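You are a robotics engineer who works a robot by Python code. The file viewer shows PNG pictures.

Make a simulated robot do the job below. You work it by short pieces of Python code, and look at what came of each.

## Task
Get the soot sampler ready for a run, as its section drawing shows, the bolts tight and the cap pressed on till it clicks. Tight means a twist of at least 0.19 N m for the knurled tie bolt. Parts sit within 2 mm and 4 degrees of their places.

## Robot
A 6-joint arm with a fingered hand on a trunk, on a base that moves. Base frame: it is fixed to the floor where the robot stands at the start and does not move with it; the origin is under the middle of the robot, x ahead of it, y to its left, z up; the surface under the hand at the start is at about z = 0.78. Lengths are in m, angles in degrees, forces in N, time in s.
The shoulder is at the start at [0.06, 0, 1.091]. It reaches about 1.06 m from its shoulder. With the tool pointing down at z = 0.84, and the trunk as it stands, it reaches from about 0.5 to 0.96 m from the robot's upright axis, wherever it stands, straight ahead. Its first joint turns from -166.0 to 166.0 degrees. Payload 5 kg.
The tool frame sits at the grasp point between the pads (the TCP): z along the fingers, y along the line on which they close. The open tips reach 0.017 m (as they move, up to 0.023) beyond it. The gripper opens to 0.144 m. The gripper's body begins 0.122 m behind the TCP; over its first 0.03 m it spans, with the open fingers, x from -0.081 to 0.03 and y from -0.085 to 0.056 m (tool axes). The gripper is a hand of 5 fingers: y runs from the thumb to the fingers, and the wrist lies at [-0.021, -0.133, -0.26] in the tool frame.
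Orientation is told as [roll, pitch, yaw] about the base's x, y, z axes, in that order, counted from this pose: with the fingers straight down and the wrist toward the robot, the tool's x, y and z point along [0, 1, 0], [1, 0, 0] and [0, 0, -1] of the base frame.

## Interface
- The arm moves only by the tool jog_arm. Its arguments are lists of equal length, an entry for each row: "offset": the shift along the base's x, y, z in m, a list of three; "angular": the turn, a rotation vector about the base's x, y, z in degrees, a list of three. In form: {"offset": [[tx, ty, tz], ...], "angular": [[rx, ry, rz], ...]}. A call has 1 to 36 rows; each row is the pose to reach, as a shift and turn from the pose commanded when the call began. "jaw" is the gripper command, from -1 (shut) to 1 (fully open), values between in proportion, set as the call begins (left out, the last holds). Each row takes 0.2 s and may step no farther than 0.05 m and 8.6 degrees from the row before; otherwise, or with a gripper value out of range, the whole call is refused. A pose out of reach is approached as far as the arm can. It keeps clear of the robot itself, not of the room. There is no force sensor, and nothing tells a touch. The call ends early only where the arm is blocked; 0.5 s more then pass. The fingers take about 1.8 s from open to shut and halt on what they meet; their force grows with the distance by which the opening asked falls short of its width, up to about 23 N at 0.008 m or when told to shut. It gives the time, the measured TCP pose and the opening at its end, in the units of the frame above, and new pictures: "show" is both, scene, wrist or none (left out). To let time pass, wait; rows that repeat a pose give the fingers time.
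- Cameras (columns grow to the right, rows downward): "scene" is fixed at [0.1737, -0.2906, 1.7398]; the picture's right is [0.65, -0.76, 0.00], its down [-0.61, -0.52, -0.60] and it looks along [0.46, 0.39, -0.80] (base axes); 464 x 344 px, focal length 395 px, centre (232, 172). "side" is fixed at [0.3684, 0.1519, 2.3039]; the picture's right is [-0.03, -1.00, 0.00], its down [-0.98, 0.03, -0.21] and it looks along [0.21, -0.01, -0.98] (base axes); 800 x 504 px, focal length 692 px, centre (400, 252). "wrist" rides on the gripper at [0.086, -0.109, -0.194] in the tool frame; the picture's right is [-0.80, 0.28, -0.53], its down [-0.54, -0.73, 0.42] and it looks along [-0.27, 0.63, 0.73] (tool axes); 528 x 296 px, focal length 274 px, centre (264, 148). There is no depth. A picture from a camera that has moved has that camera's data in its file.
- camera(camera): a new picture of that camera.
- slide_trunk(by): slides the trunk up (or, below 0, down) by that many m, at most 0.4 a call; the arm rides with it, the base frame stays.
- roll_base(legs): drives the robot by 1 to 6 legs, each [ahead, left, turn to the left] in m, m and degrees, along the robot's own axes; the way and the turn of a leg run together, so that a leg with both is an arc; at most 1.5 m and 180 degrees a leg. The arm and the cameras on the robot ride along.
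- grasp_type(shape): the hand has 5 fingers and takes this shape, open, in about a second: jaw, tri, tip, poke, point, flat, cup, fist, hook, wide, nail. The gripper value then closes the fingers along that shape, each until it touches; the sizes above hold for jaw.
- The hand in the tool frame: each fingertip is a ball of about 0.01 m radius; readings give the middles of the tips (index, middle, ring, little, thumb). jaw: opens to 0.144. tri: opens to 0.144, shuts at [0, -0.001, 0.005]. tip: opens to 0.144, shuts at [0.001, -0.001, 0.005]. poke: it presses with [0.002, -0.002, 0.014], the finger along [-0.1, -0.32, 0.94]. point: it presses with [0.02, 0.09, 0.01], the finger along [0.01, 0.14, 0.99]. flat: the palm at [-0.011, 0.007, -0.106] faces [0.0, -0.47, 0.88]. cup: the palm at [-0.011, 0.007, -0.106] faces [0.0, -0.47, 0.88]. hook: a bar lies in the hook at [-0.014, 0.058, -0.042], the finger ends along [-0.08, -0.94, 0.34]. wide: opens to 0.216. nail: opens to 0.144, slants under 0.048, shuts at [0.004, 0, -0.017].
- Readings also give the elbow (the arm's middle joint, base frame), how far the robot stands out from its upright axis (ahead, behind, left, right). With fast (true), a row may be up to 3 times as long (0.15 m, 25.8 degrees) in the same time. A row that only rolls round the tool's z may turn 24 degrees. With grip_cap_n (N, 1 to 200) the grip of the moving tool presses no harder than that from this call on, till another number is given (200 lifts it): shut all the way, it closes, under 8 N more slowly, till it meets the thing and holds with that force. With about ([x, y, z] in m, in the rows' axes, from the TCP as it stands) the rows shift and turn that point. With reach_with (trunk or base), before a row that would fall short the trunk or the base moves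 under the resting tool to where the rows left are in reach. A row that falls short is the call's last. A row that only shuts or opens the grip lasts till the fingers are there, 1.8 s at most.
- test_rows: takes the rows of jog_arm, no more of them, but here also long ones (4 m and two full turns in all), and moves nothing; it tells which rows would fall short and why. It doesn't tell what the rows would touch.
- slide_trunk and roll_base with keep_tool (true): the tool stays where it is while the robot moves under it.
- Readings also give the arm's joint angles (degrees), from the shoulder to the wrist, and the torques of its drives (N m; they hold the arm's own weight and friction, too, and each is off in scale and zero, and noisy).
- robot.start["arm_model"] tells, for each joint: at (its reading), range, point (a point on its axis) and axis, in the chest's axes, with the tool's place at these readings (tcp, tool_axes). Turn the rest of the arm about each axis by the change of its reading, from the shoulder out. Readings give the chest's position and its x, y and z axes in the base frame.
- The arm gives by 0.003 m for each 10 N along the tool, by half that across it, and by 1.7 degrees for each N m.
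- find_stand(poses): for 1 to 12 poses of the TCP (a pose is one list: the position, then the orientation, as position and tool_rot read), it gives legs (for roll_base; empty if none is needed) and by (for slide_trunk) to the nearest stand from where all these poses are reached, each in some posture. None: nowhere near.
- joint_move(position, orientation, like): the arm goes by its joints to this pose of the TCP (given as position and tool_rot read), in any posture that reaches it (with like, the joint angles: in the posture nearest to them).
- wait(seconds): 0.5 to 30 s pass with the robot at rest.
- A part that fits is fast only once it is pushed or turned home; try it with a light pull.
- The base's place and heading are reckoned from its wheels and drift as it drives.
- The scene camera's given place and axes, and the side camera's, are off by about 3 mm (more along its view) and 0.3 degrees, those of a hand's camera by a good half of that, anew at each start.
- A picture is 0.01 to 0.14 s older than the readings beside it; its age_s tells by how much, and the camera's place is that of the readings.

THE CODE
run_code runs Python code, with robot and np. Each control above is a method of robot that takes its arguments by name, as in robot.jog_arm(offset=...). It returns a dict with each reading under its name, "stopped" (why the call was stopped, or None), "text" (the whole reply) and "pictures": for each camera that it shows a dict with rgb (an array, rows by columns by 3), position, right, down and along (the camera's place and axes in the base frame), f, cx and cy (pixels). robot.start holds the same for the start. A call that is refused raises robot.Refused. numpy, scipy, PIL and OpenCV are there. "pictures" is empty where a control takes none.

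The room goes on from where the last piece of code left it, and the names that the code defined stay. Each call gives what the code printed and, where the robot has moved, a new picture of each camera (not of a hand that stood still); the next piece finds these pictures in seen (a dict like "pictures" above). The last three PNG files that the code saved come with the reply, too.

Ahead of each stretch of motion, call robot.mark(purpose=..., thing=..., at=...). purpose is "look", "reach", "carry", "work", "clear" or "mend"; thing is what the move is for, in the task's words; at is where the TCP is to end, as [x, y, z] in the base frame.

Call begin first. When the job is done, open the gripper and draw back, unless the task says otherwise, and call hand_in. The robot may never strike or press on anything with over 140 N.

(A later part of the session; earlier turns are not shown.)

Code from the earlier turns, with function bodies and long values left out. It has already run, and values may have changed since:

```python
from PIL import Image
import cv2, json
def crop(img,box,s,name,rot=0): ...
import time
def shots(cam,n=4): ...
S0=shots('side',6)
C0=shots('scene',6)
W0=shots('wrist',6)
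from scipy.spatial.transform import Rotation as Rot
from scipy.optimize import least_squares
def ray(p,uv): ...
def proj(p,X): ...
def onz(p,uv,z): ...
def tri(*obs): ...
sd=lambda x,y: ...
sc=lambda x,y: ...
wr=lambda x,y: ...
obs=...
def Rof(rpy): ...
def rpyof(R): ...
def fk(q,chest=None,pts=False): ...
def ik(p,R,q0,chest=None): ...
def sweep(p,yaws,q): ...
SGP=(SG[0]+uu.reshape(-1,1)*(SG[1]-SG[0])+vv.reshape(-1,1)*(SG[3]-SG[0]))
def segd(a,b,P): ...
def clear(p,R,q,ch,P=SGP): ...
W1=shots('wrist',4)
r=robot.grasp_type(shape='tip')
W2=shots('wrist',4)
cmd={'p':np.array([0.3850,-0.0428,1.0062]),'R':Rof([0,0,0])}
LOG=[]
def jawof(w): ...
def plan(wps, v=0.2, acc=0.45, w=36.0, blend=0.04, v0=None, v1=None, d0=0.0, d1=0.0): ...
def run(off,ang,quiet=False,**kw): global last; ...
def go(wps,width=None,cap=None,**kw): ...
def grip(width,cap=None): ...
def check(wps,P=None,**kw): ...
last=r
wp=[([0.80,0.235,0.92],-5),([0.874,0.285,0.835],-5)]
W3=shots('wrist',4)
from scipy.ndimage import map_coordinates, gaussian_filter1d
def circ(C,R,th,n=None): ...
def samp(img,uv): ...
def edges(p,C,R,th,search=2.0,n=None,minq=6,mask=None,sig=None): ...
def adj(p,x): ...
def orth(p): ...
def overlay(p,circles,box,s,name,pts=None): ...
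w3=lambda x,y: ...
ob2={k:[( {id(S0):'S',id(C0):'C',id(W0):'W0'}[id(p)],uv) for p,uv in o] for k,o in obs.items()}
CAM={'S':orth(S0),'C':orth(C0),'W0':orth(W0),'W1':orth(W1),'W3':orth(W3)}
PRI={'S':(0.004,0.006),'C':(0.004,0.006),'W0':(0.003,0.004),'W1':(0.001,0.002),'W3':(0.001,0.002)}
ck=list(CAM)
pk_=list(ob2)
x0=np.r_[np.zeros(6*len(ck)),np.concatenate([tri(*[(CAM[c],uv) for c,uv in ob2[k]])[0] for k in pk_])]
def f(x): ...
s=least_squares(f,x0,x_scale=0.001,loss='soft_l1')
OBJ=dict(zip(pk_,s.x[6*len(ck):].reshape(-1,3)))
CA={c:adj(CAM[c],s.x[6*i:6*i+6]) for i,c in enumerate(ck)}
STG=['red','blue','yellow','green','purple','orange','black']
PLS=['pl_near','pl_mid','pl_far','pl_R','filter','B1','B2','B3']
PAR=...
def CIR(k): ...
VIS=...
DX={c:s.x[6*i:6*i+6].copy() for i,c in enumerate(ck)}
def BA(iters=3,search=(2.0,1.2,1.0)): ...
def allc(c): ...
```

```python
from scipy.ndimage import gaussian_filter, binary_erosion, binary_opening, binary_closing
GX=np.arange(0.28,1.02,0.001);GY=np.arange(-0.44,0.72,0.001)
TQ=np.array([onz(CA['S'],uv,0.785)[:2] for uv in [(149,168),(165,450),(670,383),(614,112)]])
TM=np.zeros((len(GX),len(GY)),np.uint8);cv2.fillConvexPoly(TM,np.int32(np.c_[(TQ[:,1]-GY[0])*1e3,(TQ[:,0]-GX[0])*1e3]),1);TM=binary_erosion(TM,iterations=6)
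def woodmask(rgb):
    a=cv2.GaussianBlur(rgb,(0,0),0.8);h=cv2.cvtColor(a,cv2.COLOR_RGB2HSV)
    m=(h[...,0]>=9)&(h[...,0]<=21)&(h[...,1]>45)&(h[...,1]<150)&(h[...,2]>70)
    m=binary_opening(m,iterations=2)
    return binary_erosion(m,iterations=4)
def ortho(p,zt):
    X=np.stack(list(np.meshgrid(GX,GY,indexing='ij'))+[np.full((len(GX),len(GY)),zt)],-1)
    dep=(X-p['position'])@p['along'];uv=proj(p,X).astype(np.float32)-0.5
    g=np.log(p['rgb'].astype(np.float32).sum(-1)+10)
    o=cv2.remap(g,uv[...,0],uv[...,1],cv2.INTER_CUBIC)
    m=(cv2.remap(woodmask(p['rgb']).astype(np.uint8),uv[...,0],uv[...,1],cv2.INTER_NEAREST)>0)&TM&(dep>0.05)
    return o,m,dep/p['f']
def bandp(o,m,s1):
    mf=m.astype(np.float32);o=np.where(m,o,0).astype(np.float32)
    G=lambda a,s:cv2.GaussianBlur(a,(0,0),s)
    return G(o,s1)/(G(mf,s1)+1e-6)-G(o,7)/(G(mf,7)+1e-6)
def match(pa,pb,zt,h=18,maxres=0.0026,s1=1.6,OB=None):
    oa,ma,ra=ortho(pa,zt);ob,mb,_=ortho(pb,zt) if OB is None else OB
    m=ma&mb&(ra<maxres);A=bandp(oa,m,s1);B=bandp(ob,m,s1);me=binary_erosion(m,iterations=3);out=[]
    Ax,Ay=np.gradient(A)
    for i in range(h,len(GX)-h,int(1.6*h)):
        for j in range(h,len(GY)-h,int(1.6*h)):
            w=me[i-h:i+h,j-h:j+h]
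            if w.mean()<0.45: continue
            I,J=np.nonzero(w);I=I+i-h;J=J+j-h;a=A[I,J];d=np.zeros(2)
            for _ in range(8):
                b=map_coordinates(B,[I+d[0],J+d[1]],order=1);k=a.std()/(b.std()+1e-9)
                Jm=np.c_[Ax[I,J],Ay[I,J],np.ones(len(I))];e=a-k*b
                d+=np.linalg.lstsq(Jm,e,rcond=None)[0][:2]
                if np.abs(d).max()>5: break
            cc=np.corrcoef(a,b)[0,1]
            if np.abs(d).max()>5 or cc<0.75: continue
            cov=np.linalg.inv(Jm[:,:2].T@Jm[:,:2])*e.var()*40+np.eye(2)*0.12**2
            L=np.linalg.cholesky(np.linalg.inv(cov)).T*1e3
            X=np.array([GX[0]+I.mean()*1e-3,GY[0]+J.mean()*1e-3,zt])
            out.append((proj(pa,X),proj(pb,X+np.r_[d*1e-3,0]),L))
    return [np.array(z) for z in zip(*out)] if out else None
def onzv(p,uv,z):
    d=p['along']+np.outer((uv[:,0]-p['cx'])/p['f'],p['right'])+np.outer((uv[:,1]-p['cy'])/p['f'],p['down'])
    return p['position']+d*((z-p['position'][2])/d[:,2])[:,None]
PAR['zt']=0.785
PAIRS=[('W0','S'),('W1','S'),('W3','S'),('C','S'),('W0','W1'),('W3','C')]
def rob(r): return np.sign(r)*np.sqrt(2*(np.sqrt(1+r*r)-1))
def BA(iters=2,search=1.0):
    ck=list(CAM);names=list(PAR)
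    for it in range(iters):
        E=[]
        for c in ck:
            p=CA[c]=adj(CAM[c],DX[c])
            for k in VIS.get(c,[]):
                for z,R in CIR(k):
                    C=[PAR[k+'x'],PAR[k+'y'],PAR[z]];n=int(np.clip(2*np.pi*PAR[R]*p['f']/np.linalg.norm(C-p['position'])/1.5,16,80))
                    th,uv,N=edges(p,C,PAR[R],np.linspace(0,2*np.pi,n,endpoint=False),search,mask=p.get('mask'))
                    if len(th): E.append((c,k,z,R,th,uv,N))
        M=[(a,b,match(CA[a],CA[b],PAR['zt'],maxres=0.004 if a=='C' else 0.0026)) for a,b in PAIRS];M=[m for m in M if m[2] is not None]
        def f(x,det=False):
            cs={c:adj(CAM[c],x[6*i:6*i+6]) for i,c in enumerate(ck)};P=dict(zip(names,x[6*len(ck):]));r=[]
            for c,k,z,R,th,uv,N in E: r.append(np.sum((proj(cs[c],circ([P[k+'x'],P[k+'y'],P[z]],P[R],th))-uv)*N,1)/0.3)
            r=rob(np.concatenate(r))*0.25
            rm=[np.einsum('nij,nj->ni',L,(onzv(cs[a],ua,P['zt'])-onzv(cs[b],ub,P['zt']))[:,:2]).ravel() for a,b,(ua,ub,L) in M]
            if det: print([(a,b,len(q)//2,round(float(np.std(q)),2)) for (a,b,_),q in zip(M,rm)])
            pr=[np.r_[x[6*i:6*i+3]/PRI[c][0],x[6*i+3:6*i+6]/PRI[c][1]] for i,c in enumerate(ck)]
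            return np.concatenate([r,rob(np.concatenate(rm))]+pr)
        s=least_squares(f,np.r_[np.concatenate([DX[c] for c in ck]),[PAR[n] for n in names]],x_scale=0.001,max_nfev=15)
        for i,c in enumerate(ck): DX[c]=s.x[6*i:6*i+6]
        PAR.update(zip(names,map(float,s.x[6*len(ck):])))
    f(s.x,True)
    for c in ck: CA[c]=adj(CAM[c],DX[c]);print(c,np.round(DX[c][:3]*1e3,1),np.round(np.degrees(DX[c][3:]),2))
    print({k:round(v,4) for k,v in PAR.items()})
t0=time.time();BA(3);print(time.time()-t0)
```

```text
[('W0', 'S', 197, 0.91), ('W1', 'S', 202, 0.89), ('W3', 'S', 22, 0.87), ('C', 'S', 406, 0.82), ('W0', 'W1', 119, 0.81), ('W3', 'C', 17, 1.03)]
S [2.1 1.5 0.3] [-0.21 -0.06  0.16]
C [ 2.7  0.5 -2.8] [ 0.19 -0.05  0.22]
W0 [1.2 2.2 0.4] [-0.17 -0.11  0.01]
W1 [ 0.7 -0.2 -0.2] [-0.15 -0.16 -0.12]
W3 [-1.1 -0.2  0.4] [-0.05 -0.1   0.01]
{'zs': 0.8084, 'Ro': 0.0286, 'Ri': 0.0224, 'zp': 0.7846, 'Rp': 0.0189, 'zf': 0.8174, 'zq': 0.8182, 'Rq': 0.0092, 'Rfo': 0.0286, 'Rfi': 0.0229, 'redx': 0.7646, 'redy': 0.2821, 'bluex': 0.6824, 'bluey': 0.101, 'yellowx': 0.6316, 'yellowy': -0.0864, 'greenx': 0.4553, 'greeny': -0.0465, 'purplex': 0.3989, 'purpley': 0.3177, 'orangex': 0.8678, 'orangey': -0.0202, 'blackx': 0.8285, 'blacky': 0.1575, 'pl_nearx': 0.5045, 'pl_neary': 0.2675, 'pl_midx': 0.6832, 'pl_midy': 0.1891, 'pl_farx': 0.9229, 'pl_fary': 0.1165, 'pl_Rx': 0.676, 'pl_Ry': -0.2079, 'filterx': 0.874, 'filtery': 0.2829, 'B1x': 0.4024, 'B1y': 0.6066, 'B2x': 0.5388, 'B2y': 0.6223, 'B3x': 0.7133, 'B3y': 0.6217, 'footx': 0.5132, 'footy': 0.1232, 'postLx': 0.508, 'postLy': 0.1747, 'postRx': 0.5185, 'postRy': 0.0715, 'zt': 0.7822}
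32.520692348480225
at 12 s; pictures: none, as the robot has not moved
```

```python
def intool(p,pos,R):
    q=dict(p);q['position']=R.T@(p['position']-pos)
    for k in('right','down','along'): q[k]=R.T@p[k]
    return q
for p,rr in [(W0,robot.start),(W2,r),(W3,last)]:
    q=intool(p,np.array(rr['position']),Rof(rr['tool_rot']));print(q['position'],q['right'],q['down'],q['along'])
q=intool(W3,cmd['p'],cmd['R']);print(q['position'],q['right'],q['down'],q['along'])
WT=orth({'position':np.array([0.086,-0.109,-0.194]),'right':np.array([-0.797,0.284,-0.533]),'down':np.array([-0.5418,-0.7261,0.4232]),'along':np.array([-0.2671,0.6262,0.7325]),'f':274.5,'cx':264.,'cy':148.})
def ballov(p,tips,box,s,name,rad=0.009):
    q=dict(WT);q['rgb']=p['rgb']
    return overlay(q,[(np.array(t),rad,np.array(t)-WT['position']) for t in tips],box,s,name)
a=ballov(W3,[last['fingertips'][0],last['fingertips'][4]],(210,160,290,260),9,None)
b=ballov(W2,[r['fingertips'][0]],(250,90,330,190),9,None)
Image.fromarray(np.hstack([a,b])).save('a.png')
F=np.array([PAR['filterx'],PAR['filtery'],0])
a=overlay(CA['W3'],[(F+[0,0,0.7846],0.0055),(F+[0,0,0.7946],0.0055)],(210,195,260,245),14,None)
F=np.array([PAR['pl_nearx'],PAR['pl_neary'],0])
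b=overlay(CA['W1'],[(F+[0,0,0.7846],0.0055),(F+[0,0,0.7946],0.0055)],(0,45,50,95),14,None)
Image.fromarray(np.hstack([a,b])).save('b.png')
F=np.array([PAR['footx'],PAR['footy'],0]);G=np.array([PAR['greenx'],PAR['greeny'],0])
a=overlay(CA['W1'],[(F+[0,0,0.8174],0.0229),(F+[0,0,0.800],0.0215)],(95,85,160,150),11,None)
b=overlay(CA['W0'],[(G+[0,0,0.8084],0.0224),(G+[0,0,0.791],0.0215)],(55,115,120,180),11,None)
Image.fromarray(np.hstack([a,b])).save('c.png')
```

```text
[ 0.0863 -0.1074 -0.1937] [-0.797   0.283  -0.5336] [-0.5418 -0.7254  0.4245] [-0.2671  0.6275  0.7314]
[ 0.0865 -0.1082 -0.1954] [-0.7968  0.2868 -0.5319] [-0.5432 -0.7254  0.4228] [-0.2644  0.626   0.7337]
[ 0.0863 -0.109  -0.1938] [-0.7957  0.2827 -0.5357] [-0.543  -0.7248  0.424 ] [-0.2684  0.6283  0.7303]
[ 0.0868 -0.1076 -0.195 ] [-0.7958  0.2818 -0.5361] [-0.5412 -0.7282  0.4205] [-0.2719  0.6248  0.732 ]
at 12 s; pictures: a.png, b.png, c.png
```

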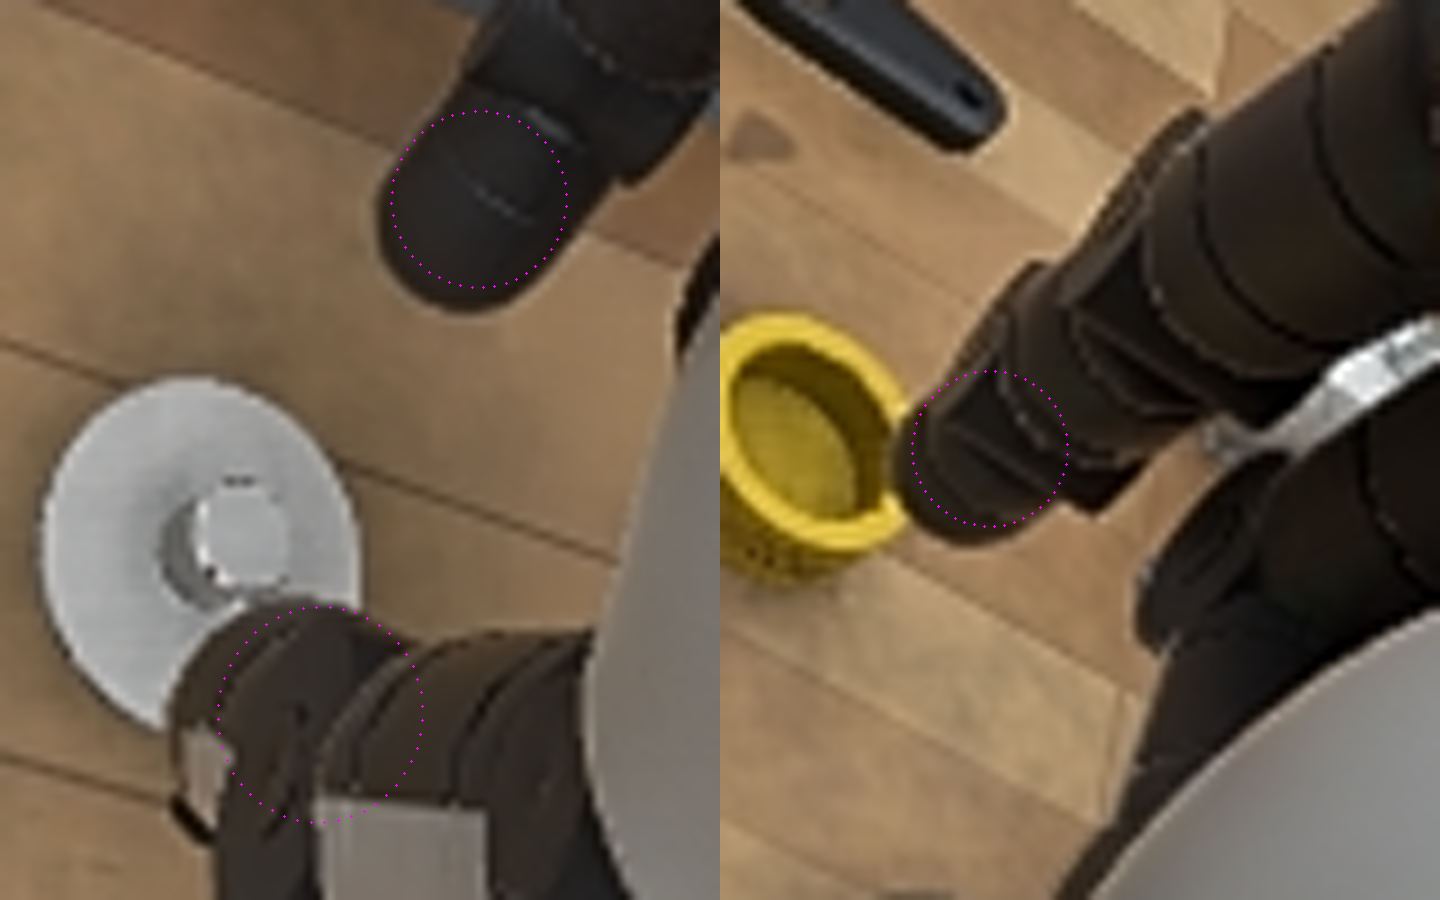

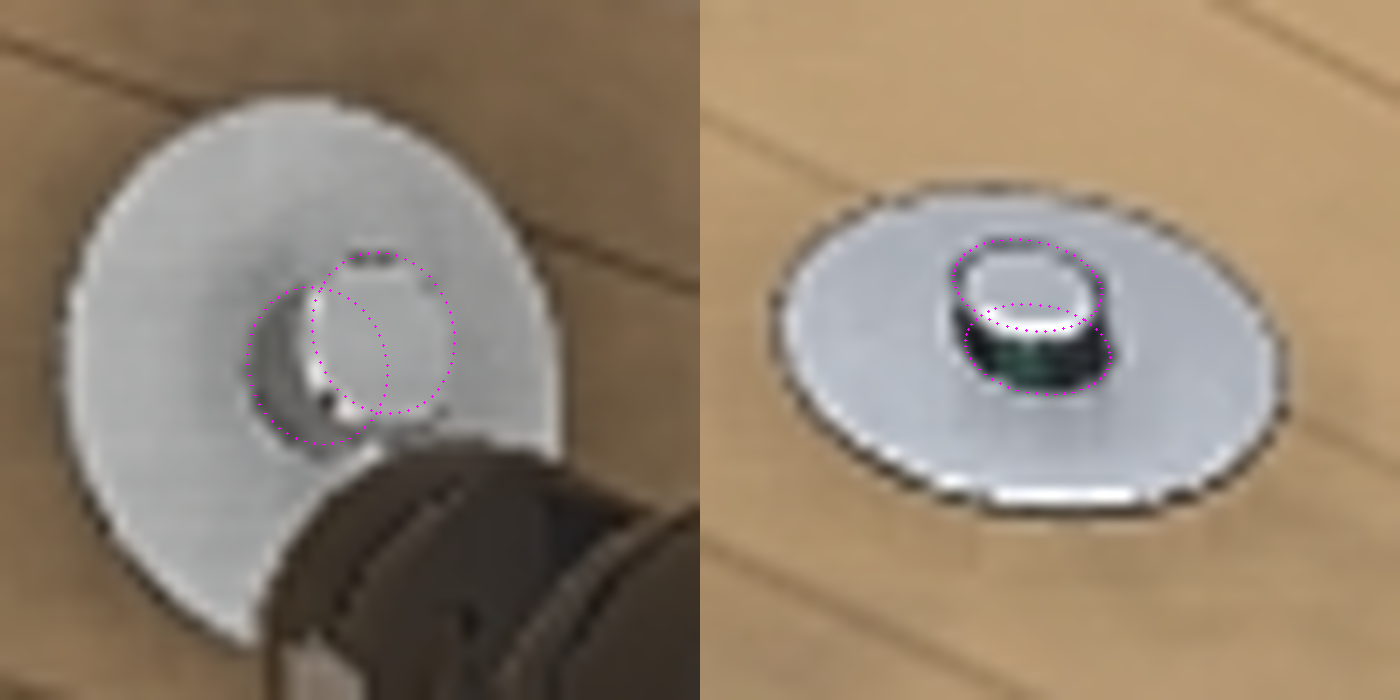

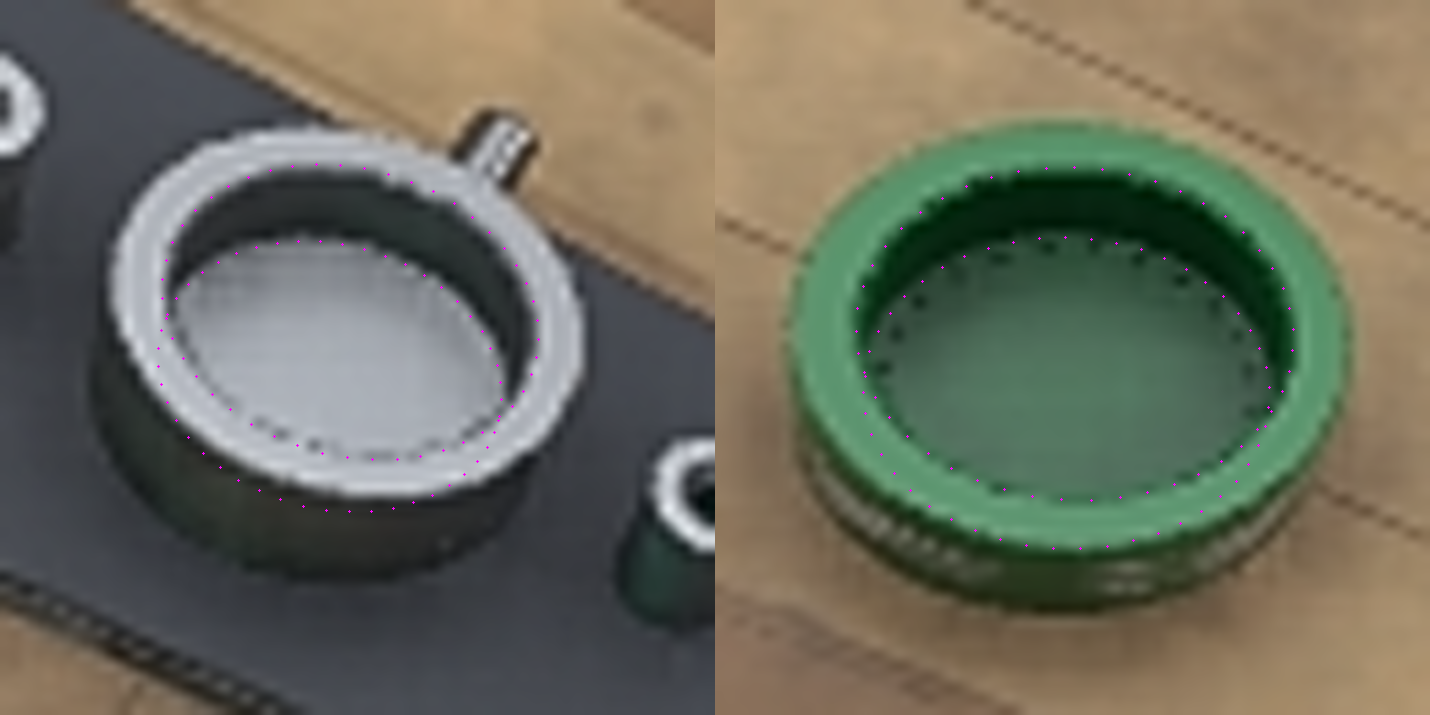

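```python
WT['position']=np.array([0.0862,-0.1087,-0.1942])
MT=np.c_[WT['right'],WT['down'],WT['along']]
def toolpose(p):
    R=np.c_[p['right'],p['down'],p['along']]@MT.T
    return p['position']-R@WT['position'],R
ZT=PAR['zt']
MAPS=[(CA[c],ortho(CA[c],ZT)) for c in('S','W1','W0')]
def loc(p,sp=0.001,sr=0.002,verbose=True):
    p=orth(p);x=np.zeros(6)
    for it in range(2):
        q=adj(p,x);M=[]
        for pb,OB in MAPS:
            m=match(q,pb,ZT,OB=OB)
            if m is not None: M.append((m[0],onzv(pb,m[1],ZT),m[2]))
        if not M: print('no match');break
        ua,Xb,L=[np.concatenate(z) for z in zip(*M)]
        def f(x): return np.r_[rob(np.einsum('nij,nj->ni',L,(onzv(adj(p,x),ua,ZT)-Xb)[:,:2]).ravel()),x[:3]/sp,x[3:]/sr]
        s=least_squares(f,x,x_scale=0.001);x=s.x
    q=adj(p,x);tp,tR=toolpose(q);q['tp'],q['tR']=tp,tR;q['cmd']=(cmd['p'].copy(),cmd['R'].copy());q['tips']=np.array(last['fingertips'])[[0,4]]
    if verbose and M: print('loc n',len(ua),'rms',round(np.std(s.fun),2),'dx',np.round(x[:3]*1e3,1),np.round(np.degrees(x[3:]),2),'tool',tp,np.round(rpyof(tR),2),'-cmd',np.round((tp-cmd['p'])*1e3,1))
    return q
HIST=[]
def look(n=4,**kw):
    w=loc(shots('wrist',n),**kw);HIST.append(w);return w
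w=loc(W3)
def tgt(w,X,intool_,R=None):
    # commanded position that brings world point X to the tool-frame point intool_
    R=w['tR'] if R is None else R
    return cmd['p']+(np.array(X)-R@np.array(intool_))-w['tp']
p=tgt(w,[PAR['filterx'],PAR['filtery'],0.7846],[0.0007,-0.002,0.018]);print(p)
go([(p,None)],width=0.024,v=0.05,v1=0.02,d1=0.004)
print(last['fingertips'],last['joint torques'])
w=look()
crop(w['rgb'],(200,150,310,260),9,'a.png')
```

```text
loc n 28 rms 0.71 dx [-1.  -0.3  0.2] [-0.06 -0.1   0.  ] tool [0.874  0.2839 0.8365] [-0.28 -0.06 -5.18] -cmd [ 0.  -1.1  1.5]
[0.8759 0.2832 0.8011]
t 13.4 n 5 cmd [0.8759 0.2832 0.8011] [ 0.  0. -5.] err mm [ 0.7 -1.6 -1. ] rot [-0.1, 0.3, -5.2] w 0.0247 q [-7.5, 59.1, 0.0, 61.6, -26.0, 28.0, 20.3] chz 1.0907
[[0.0007, 0.0211, 0.0048], [-0.0116, -0.0055, -0.0671], [-0.036, -0.0096, -0.0789], [-0.0523, -0.0116, -0.0878], [-0.0003, -0.0227, 0.0042]] [0.12, -38.73, -1.8, -17.5, -0.29, -1.77, -0.1]
loc n 22 rms 0.74 dx [-0.4 -1.6  0.5] [-0.09 -0.06 -0.08] tool [0.8764 0.2814 0.8032] [-0.2   0.03 -5.19] -cmd [ 0.5 -1.7  2.1]
at 13 s; pictures: scene, wrist, side, a.png
```

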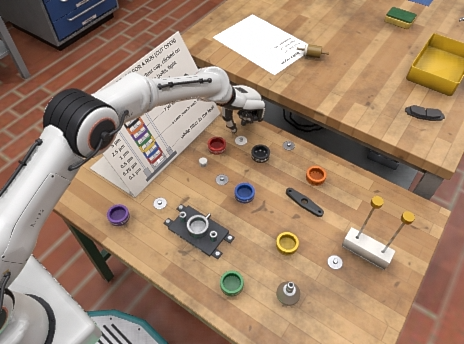

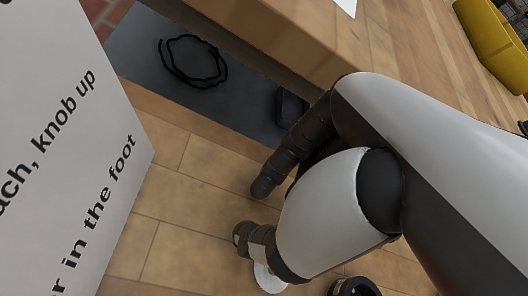

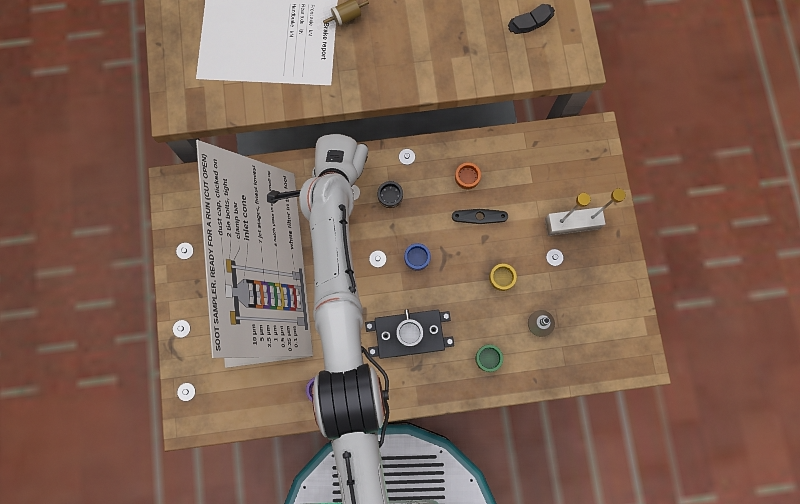

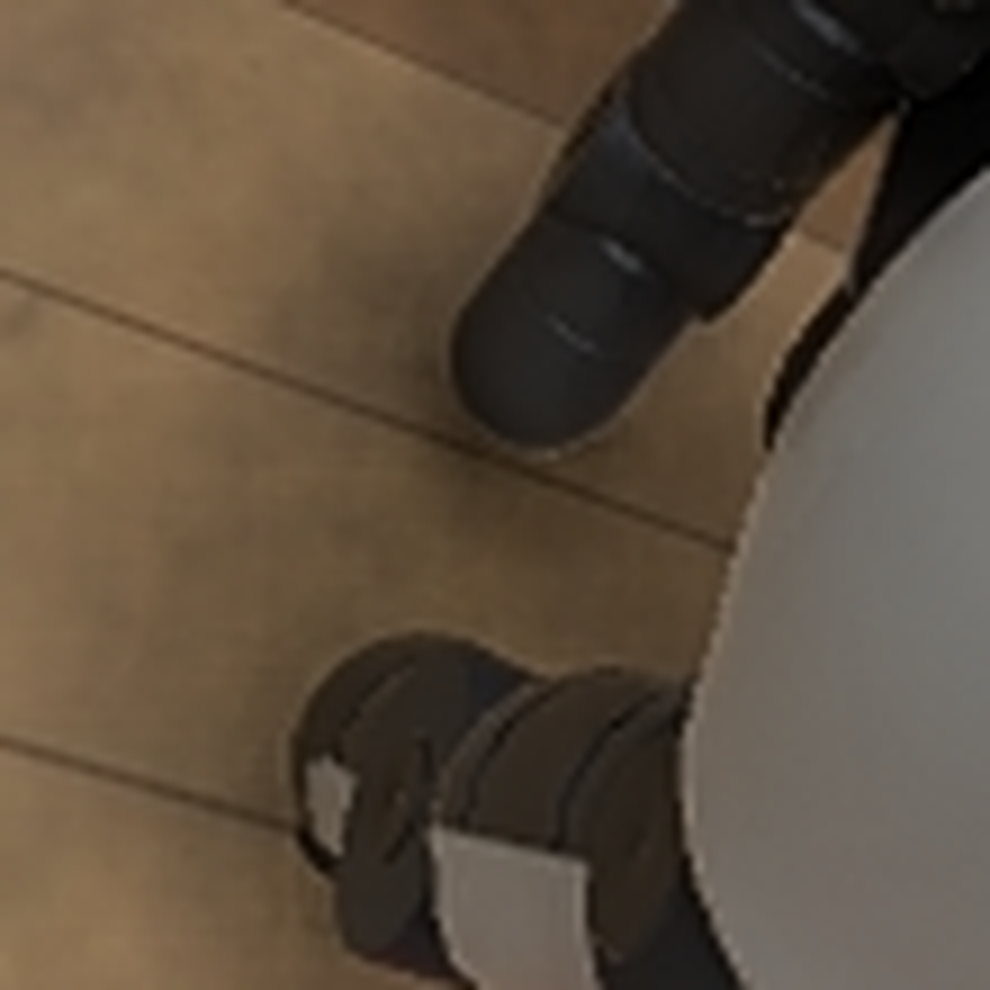

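```python
for p,R,rr in LOG: print(rr['joint angles'],rr['joint torques'],rr['position'],rr['fingertips'][0],rr['fingertips'][4])
C4=shots('scene',4);S4=shots('side',3)
def recam(p,c): q=dict(CA[c]);q['rgb']=p['rgb'];return q
C4=recam(C4,'C');S4=recam(S4,'S')
crop(C4['rgb'],(200,95,280,165),12,'a.png')
crop(w['rgb'],(200,200,320,296),9,'b.png')
print(onz(w,(272,273),0.7846),onz(C4,(241,141),0.7846))
```

```text
[-7.7, 55.8, 0.0, 62.6, -25.5, 30.6, 18.5] [0.8, -38.33, -1.73, -17.73, -0.16, -1.74, -0.2] [0.8744, 0.2847, 0.836] [0.0015, 0.0271, 0.0061] [0.0003, -0.0294, 0.0038]
[-7.5, 59.1, 0.0, 61.6, -26.0, 28.0, 20.3] [0.12, -38.73, -1.8, -17.5, -0.29, -1.77, -0.1] [0.8766, 0.2816, 0.8001] [0.0007, 0.0211, 0.0048] [-0.0003, -0.0227, 0.0042]
[0.8354 0.2455 0.7846] [0.8382 0.2448 0.7846]
at 13 s; pictures: a.png, b.png
```

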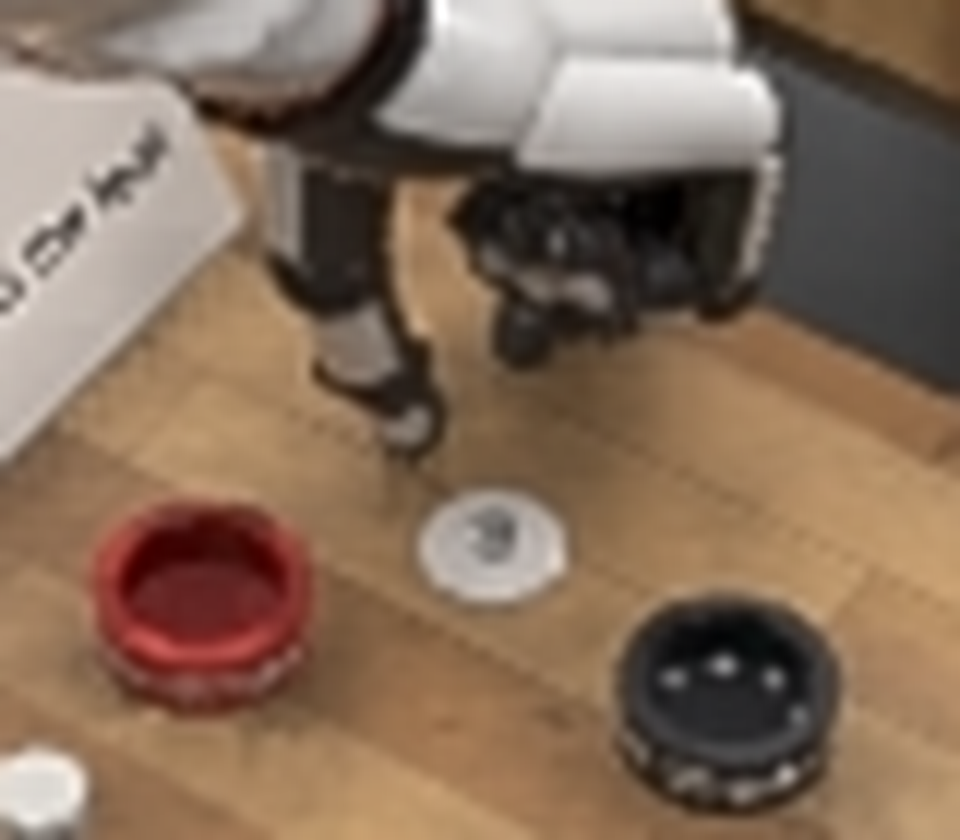

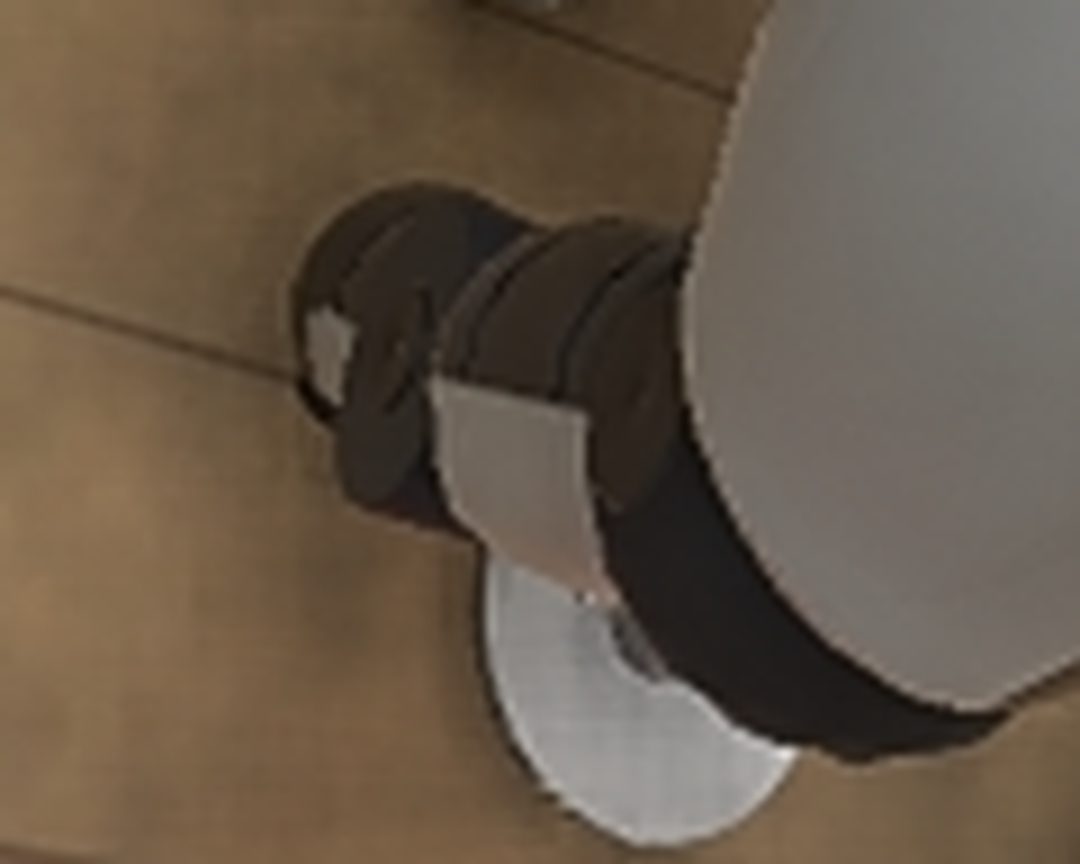

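```python
tipsW=[w['tp']+w['tR']@t for t in w['tips']]
print(tipsW)
a=overlay(C4,[(t,0.009,t-C4['position']) for t in tipsW]+[(t+[0,0,-0.005],0.009,t-C4['position']) for t in tipsW],(222,112,258,148),24,None)
b=overlay(w,[(t,0.009,t-w['position']) for t in tipsW]+[(t+[0,0,-0.005],0.009,t-w['position']) for t in tipsW],(220,170,292,242),12,None)
Image.fromarray(np.hstack([a,b])).save('a.png')
g=np.clip(255*(w['rgb']/255.)**0.5,0,255).astype(np.uint8)
crop(g,(210,130,330,290),7,'b.png')
def fitc(p,C,rings,free='xy',search=(2.5,1.5,1.0),arcs=None,mask=None,n=None,minq=6,ret=False):
    # rings: list of (dz,R); arcs: per ring (centre deg, half width deg) in world azimuth, or None
    C=np.array(C,float);ix=['xyz'.index(c) for c in free];ax=np.array([0,0,1.]) if n is None else np.array(n)
    for se in search:
        E=[]
        for i,(dz,R) in enumerate(rings):
            th=np.linspace(0,2*np.pi,90,endpoint=False)
            if arcs and arcs[i] is not None: th=th[np.abs((np.degrees(th)-arcs[i][0]+180)%360-180)<=arcs[i][1]]
            E.append((dz,R)+edges(p,C+ax*dz,R,th,se,n=n,mask=mask,minq=minq))
        def f(x):
            c=C.copy();c[ix]=x
            return np.concatenate([np.sum((proj(p,circ(c+ax*dz,R,th,n))-uv)*N,1) for dz,R,th,uv,N in E if len(th)])
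        s=least_squares(f,C[ix],x_scale=0.001,loss='cauchy',f_scale=0.3);C[ix]=s.x
    info=(len(s.fun),round(float(np.median(np.abs(s.fun))),2))
    p['_pts']=np.concatenate([e[3] for e in E])
    return (C,info) if ret else C
FP,info=fitc(w,[0.8354,0.2455,0.7846],[(0,0.0189)],ret=True,arcs=[(150,85)]);print(FP,info,fitc(C4,[0.838,0.2448,0.7846],[(0,0.0189)],ret=True))
overlay(w,[(FP,0.0189)],(230,236,310,296),12,'c.png',w['_pts']);
```

```text
[array([0.8975, 0.2802, 0.7983]), array([0.8538, 0.2832, 0.799 ])]
[0.8377 0.2451 0.7846] (21, 0.46) (array([0.84  , 0.2461, 0.7846]), (90, 0.13))
at 13 s; pictures: a.png, b.png, c.png
```

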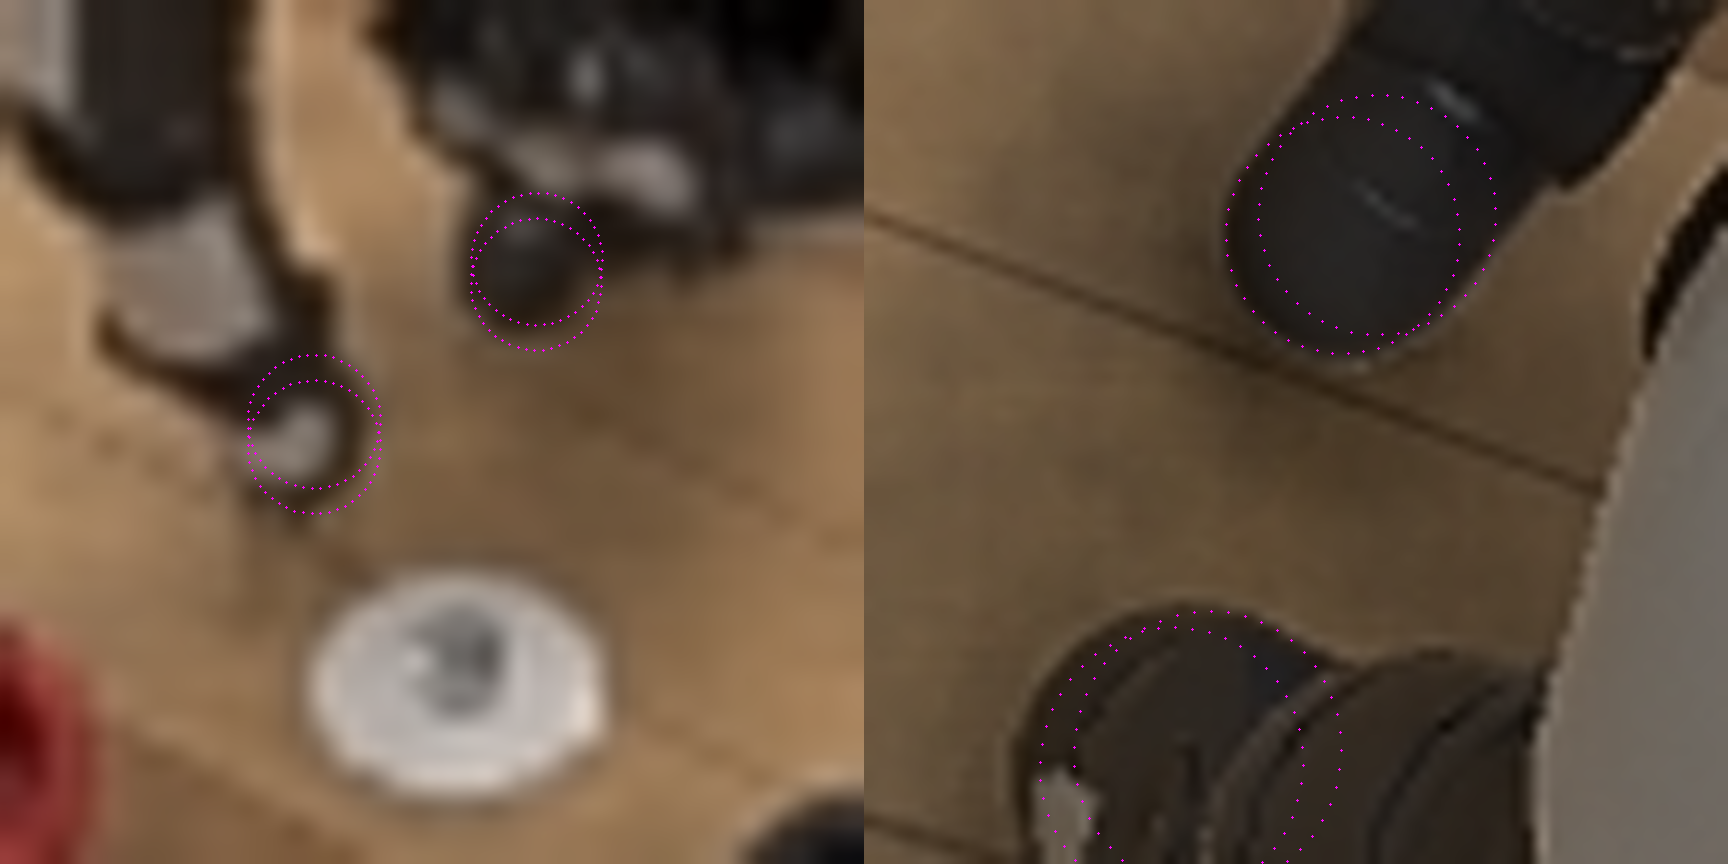

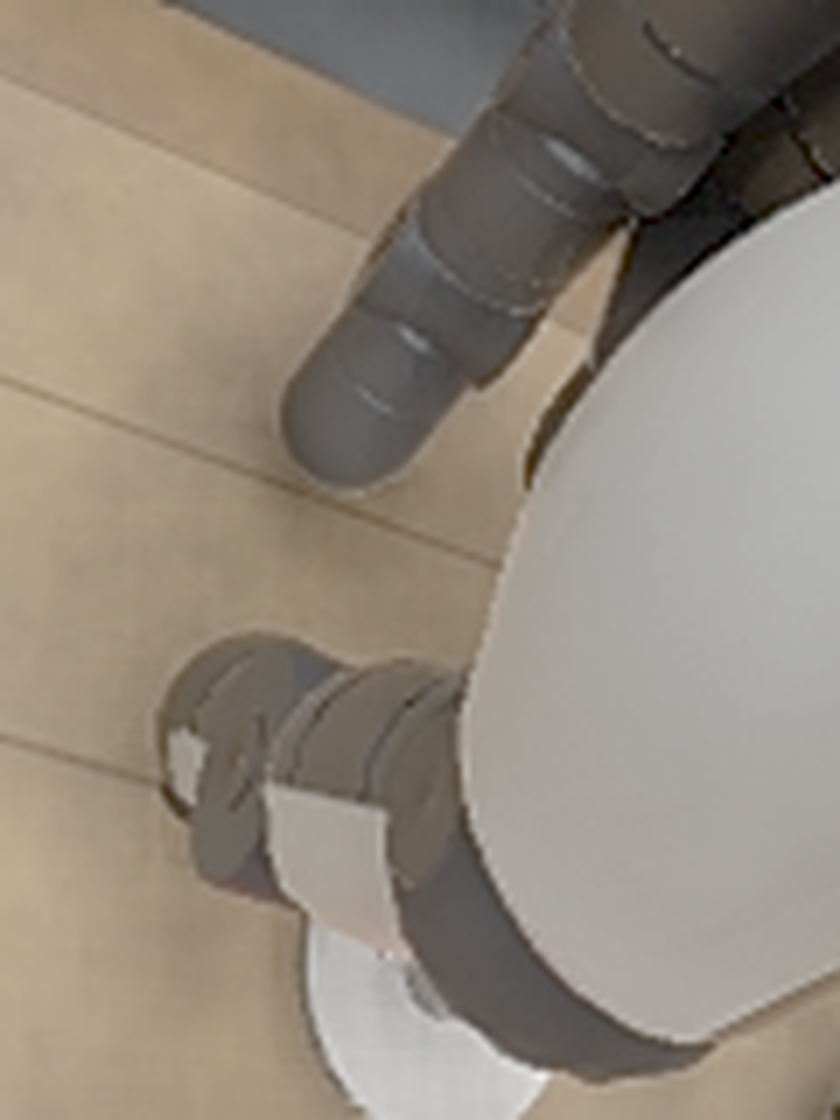

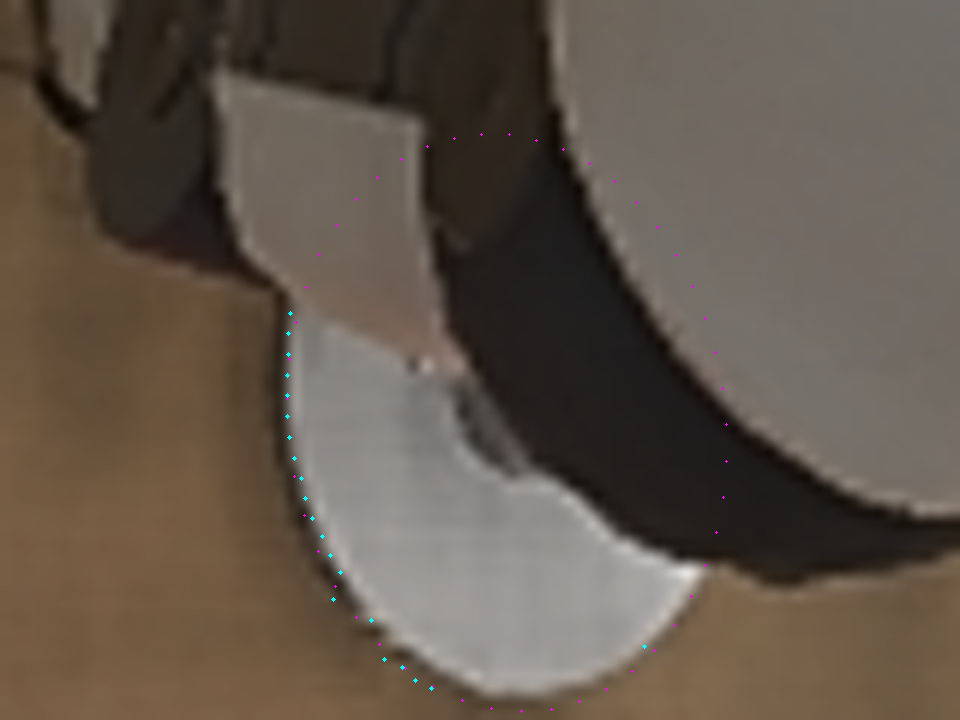

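```python
for uv in [(233.1,241.4),(235,245),(237.1,247.1)]:
    X,e=tri((w,uv),(C4,(234.3,133.6)));print(X,e,w['tR'].T@(X-w['tp']))
X,e=tri((w,(220+(1342-864)/12,170+248/12)),(C4,(222+530/24,112+280/24)));print('index ball',X,e,w['tR'].T@(X-w['tp']))
FP,info=fitc(w,[0.84,0.2461,0.7846],[(0,0.0189)],ret=True,arcs=[(170,85)],search=(1.5,1.0));print(FP,info)
overlay(w,[(FP,0.0189),(FP,0.006),(FP+[0,0,0.01],0.006)],(230,236,310,296),12,'c.png',w['_pts']);
crop(S4['rgb'],(320,160,380,220),12,'a.png')
```

```text
[0.8503 0.2853 0.7797] [array([ 1.34, -1.53]), array([-0.4 ,  0.31])] [ 0.0015 -0.0264  0.0234]
[0.8477 0.2836 0.7825] [array([ 1.78, -2.04]), array([-0.52,  0.4 ])] [-0.0003 -0.0288  0.0206]
[0.8461 0.2823 0.7848] [array([ 1.81, -2.08]), array([-0.53,  0.4 ])] [-0.0019 -0.0303  0.0184]
index ball [0.896  0.2805 0.7947] [array([ 0.25, -0.36]), array([-0.08,  0.09])] [0.0009 0.0196 0.0084]
[0.8398 0.2461 0.7846] (35, 0.36)
at 13 s; pictures: c.png, a.png
```

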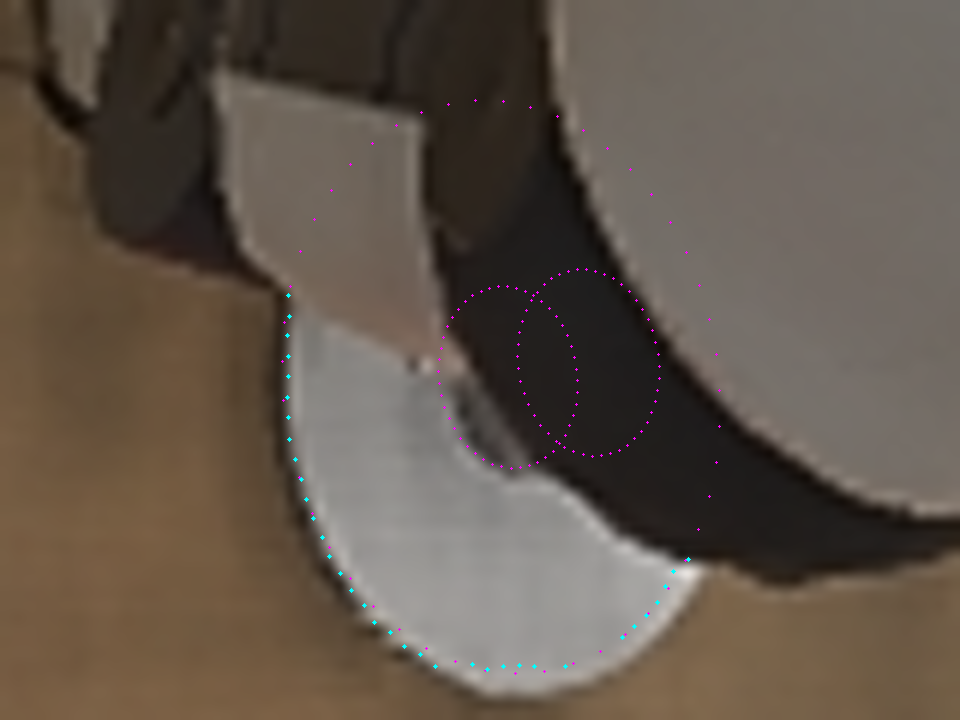

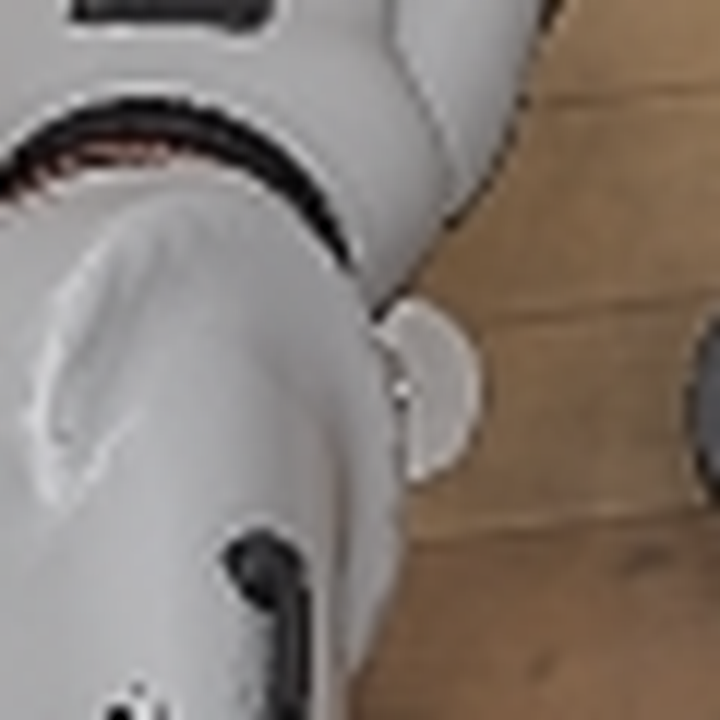

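```python
def feat(p,kind):
    a=p['rgb'].astype(float);q=dict(p)
    if kind=='plate': g=2*a[...,2]-a[...,0]
    q['rgb']=np.repeat(g[...,None],3,-1)/1.7;return q
def darkmask(p,th=75,dil=2):
    from scipy.ndimage import binary_dilation
    a=cv2.GaussianBlur(p['rgb'],(0,0),0.7).max(-1)
    m=binary_opening(a<th,iterations=2)
    return binary_dilation(m,iterations=dil)
def fitplate(p,C,free='xy',**kw):
    return fitc(feat(p,'plate'),C,[(0,0.0189)],free=free,search=(4,2,1.2),ret=True,mask=darkmask(p),minq=12,**kw)
FP,info=fitplate(w,[0.839,0.245,0.7846],arcs=[(170,85)]);print(FP,info)
robot.mark(purpose='mend',thing='white filter',at=[0.841,0.245,0.804])
p=tgt(w,FP,[0.0007,-0.002,0.050]);print(p)
go([(cmd['p']+[0,0,0.03],None),(p,None)],width=0.020,v=0.1,blend=0.012)
w=look()
FP,info=fitplate(w,FP);print(FP,info,w['tR'].T@(FP-w['tp']),w['tips'])
overlay(w,[(FP,0.0189),(FP,0.006),(FP+[0,0,0.01],0.006)],(200,165,300,265),10,'a.png');
```

```text
[0.8387 0.2453 0.7846] (40, 0.17)
[0.8402 0.2463 0.8325]
t 14.9 n 5 cmd [0.8402 0.2463 0.8325] [ 0.  0. -5.] err mm [ 1.5  0.1 -0. ] rot [-0.1, 0.1, -5.2] w 0.0187 q [-4.7, 49.6, 0.0, 74.3, -23.3, 23.5, 18.3] chz 1.0906
loc n 30 rms 0.8 dx [-1.1 -0.8  1.2] [-0.   -0.12  0.03] tool [0.8419 0.2451 0.8346] [-0.16 -0.09 -5.18] -cmd [ 1.7 -1.2  2.1]
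[0.8396 0.246  0.7846] (67, 0.32) [ 0.0009 -0.0025  0.05  ] [[ 0.0005  0.0201  0.0055]
 [ 0.0004 -0.0215  0.0039]]
at 15 s; pictures: scene, wrist, side, a.png
```

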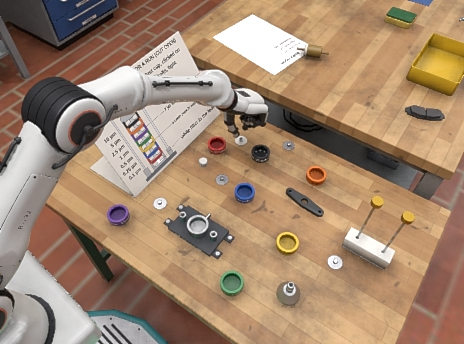

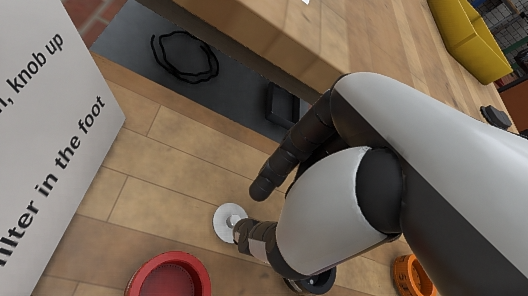

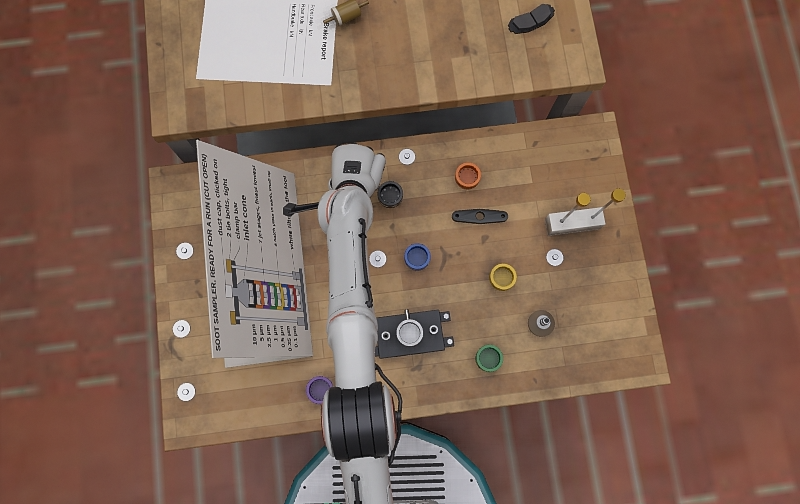

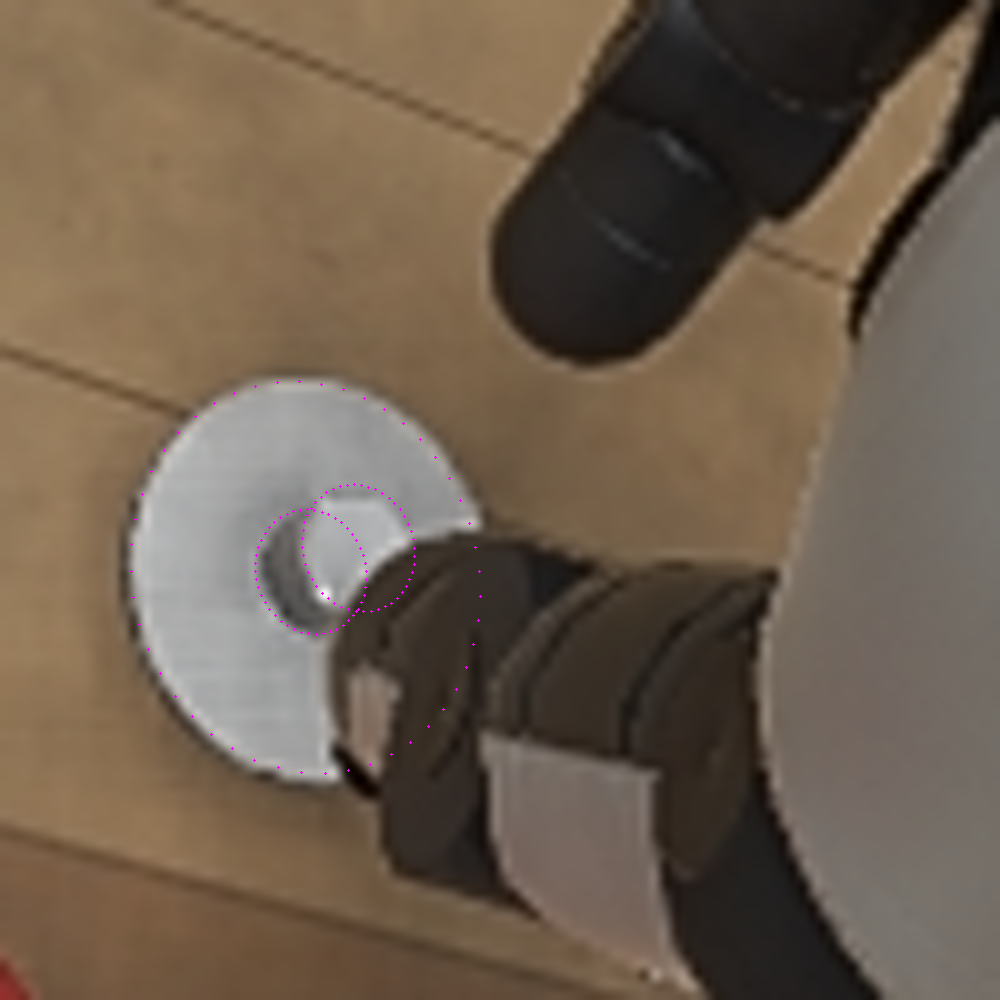

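```python
robot.mark(purpose='reach',thing='white filter',at=[0.840,0.246,0.804])
p=tgt(w,FP,[0.0007,-0.002,0.0218]);print(p)
go([(p,None)],v=0.04,v1=0.012,d1=0.005)
print(last['joint torques'])
w=look()
FP,info=fitplate(w,FP);print(FP,info,w['tR'].T@(FP-w['tp']),w['tips'])
overlay(w,[(FP,0.0189),(FP,0.006),(FP+[0,0,0.01],0.006)],(200,165,300,265),10,'a.png');
```

```text
[0.8398 0.2464 0.8043]
t 16.3 n 6 cmd [0.8398 0.2464 0.8043] [ 0.  0. -5.] err mm [ 1.3 -0.4 -0.2] rot [-0.1, 0.3, -5.2] w 0.0187 q [-4.7, 52.1, 0.0, 74.2, -24.8, 21.0, 21.1] chz 1.0906
[0.63, -37.09, -1.84, -16.69, -0.16, -1.88, -0.12]
loc n 25 rms 0.68 dx [-1.2 -0.6  0.9] [-0.04 -0.14 -0.06] tool [0.8406 0.2445 0.8059] [-0.23  0.06 -5.19] -cmd [ 0.8 -1.9  1.6]
[0.8397 0.2459 0.7846] (46, 0.21) [ 0.0014 -0.001   0.0213] [[ 0.0005  0.0201  0.0055]
 [ 0.0004 -0.0215  0.0039]]
at 16 s; pictures: scene, wrist, side, a.png
```

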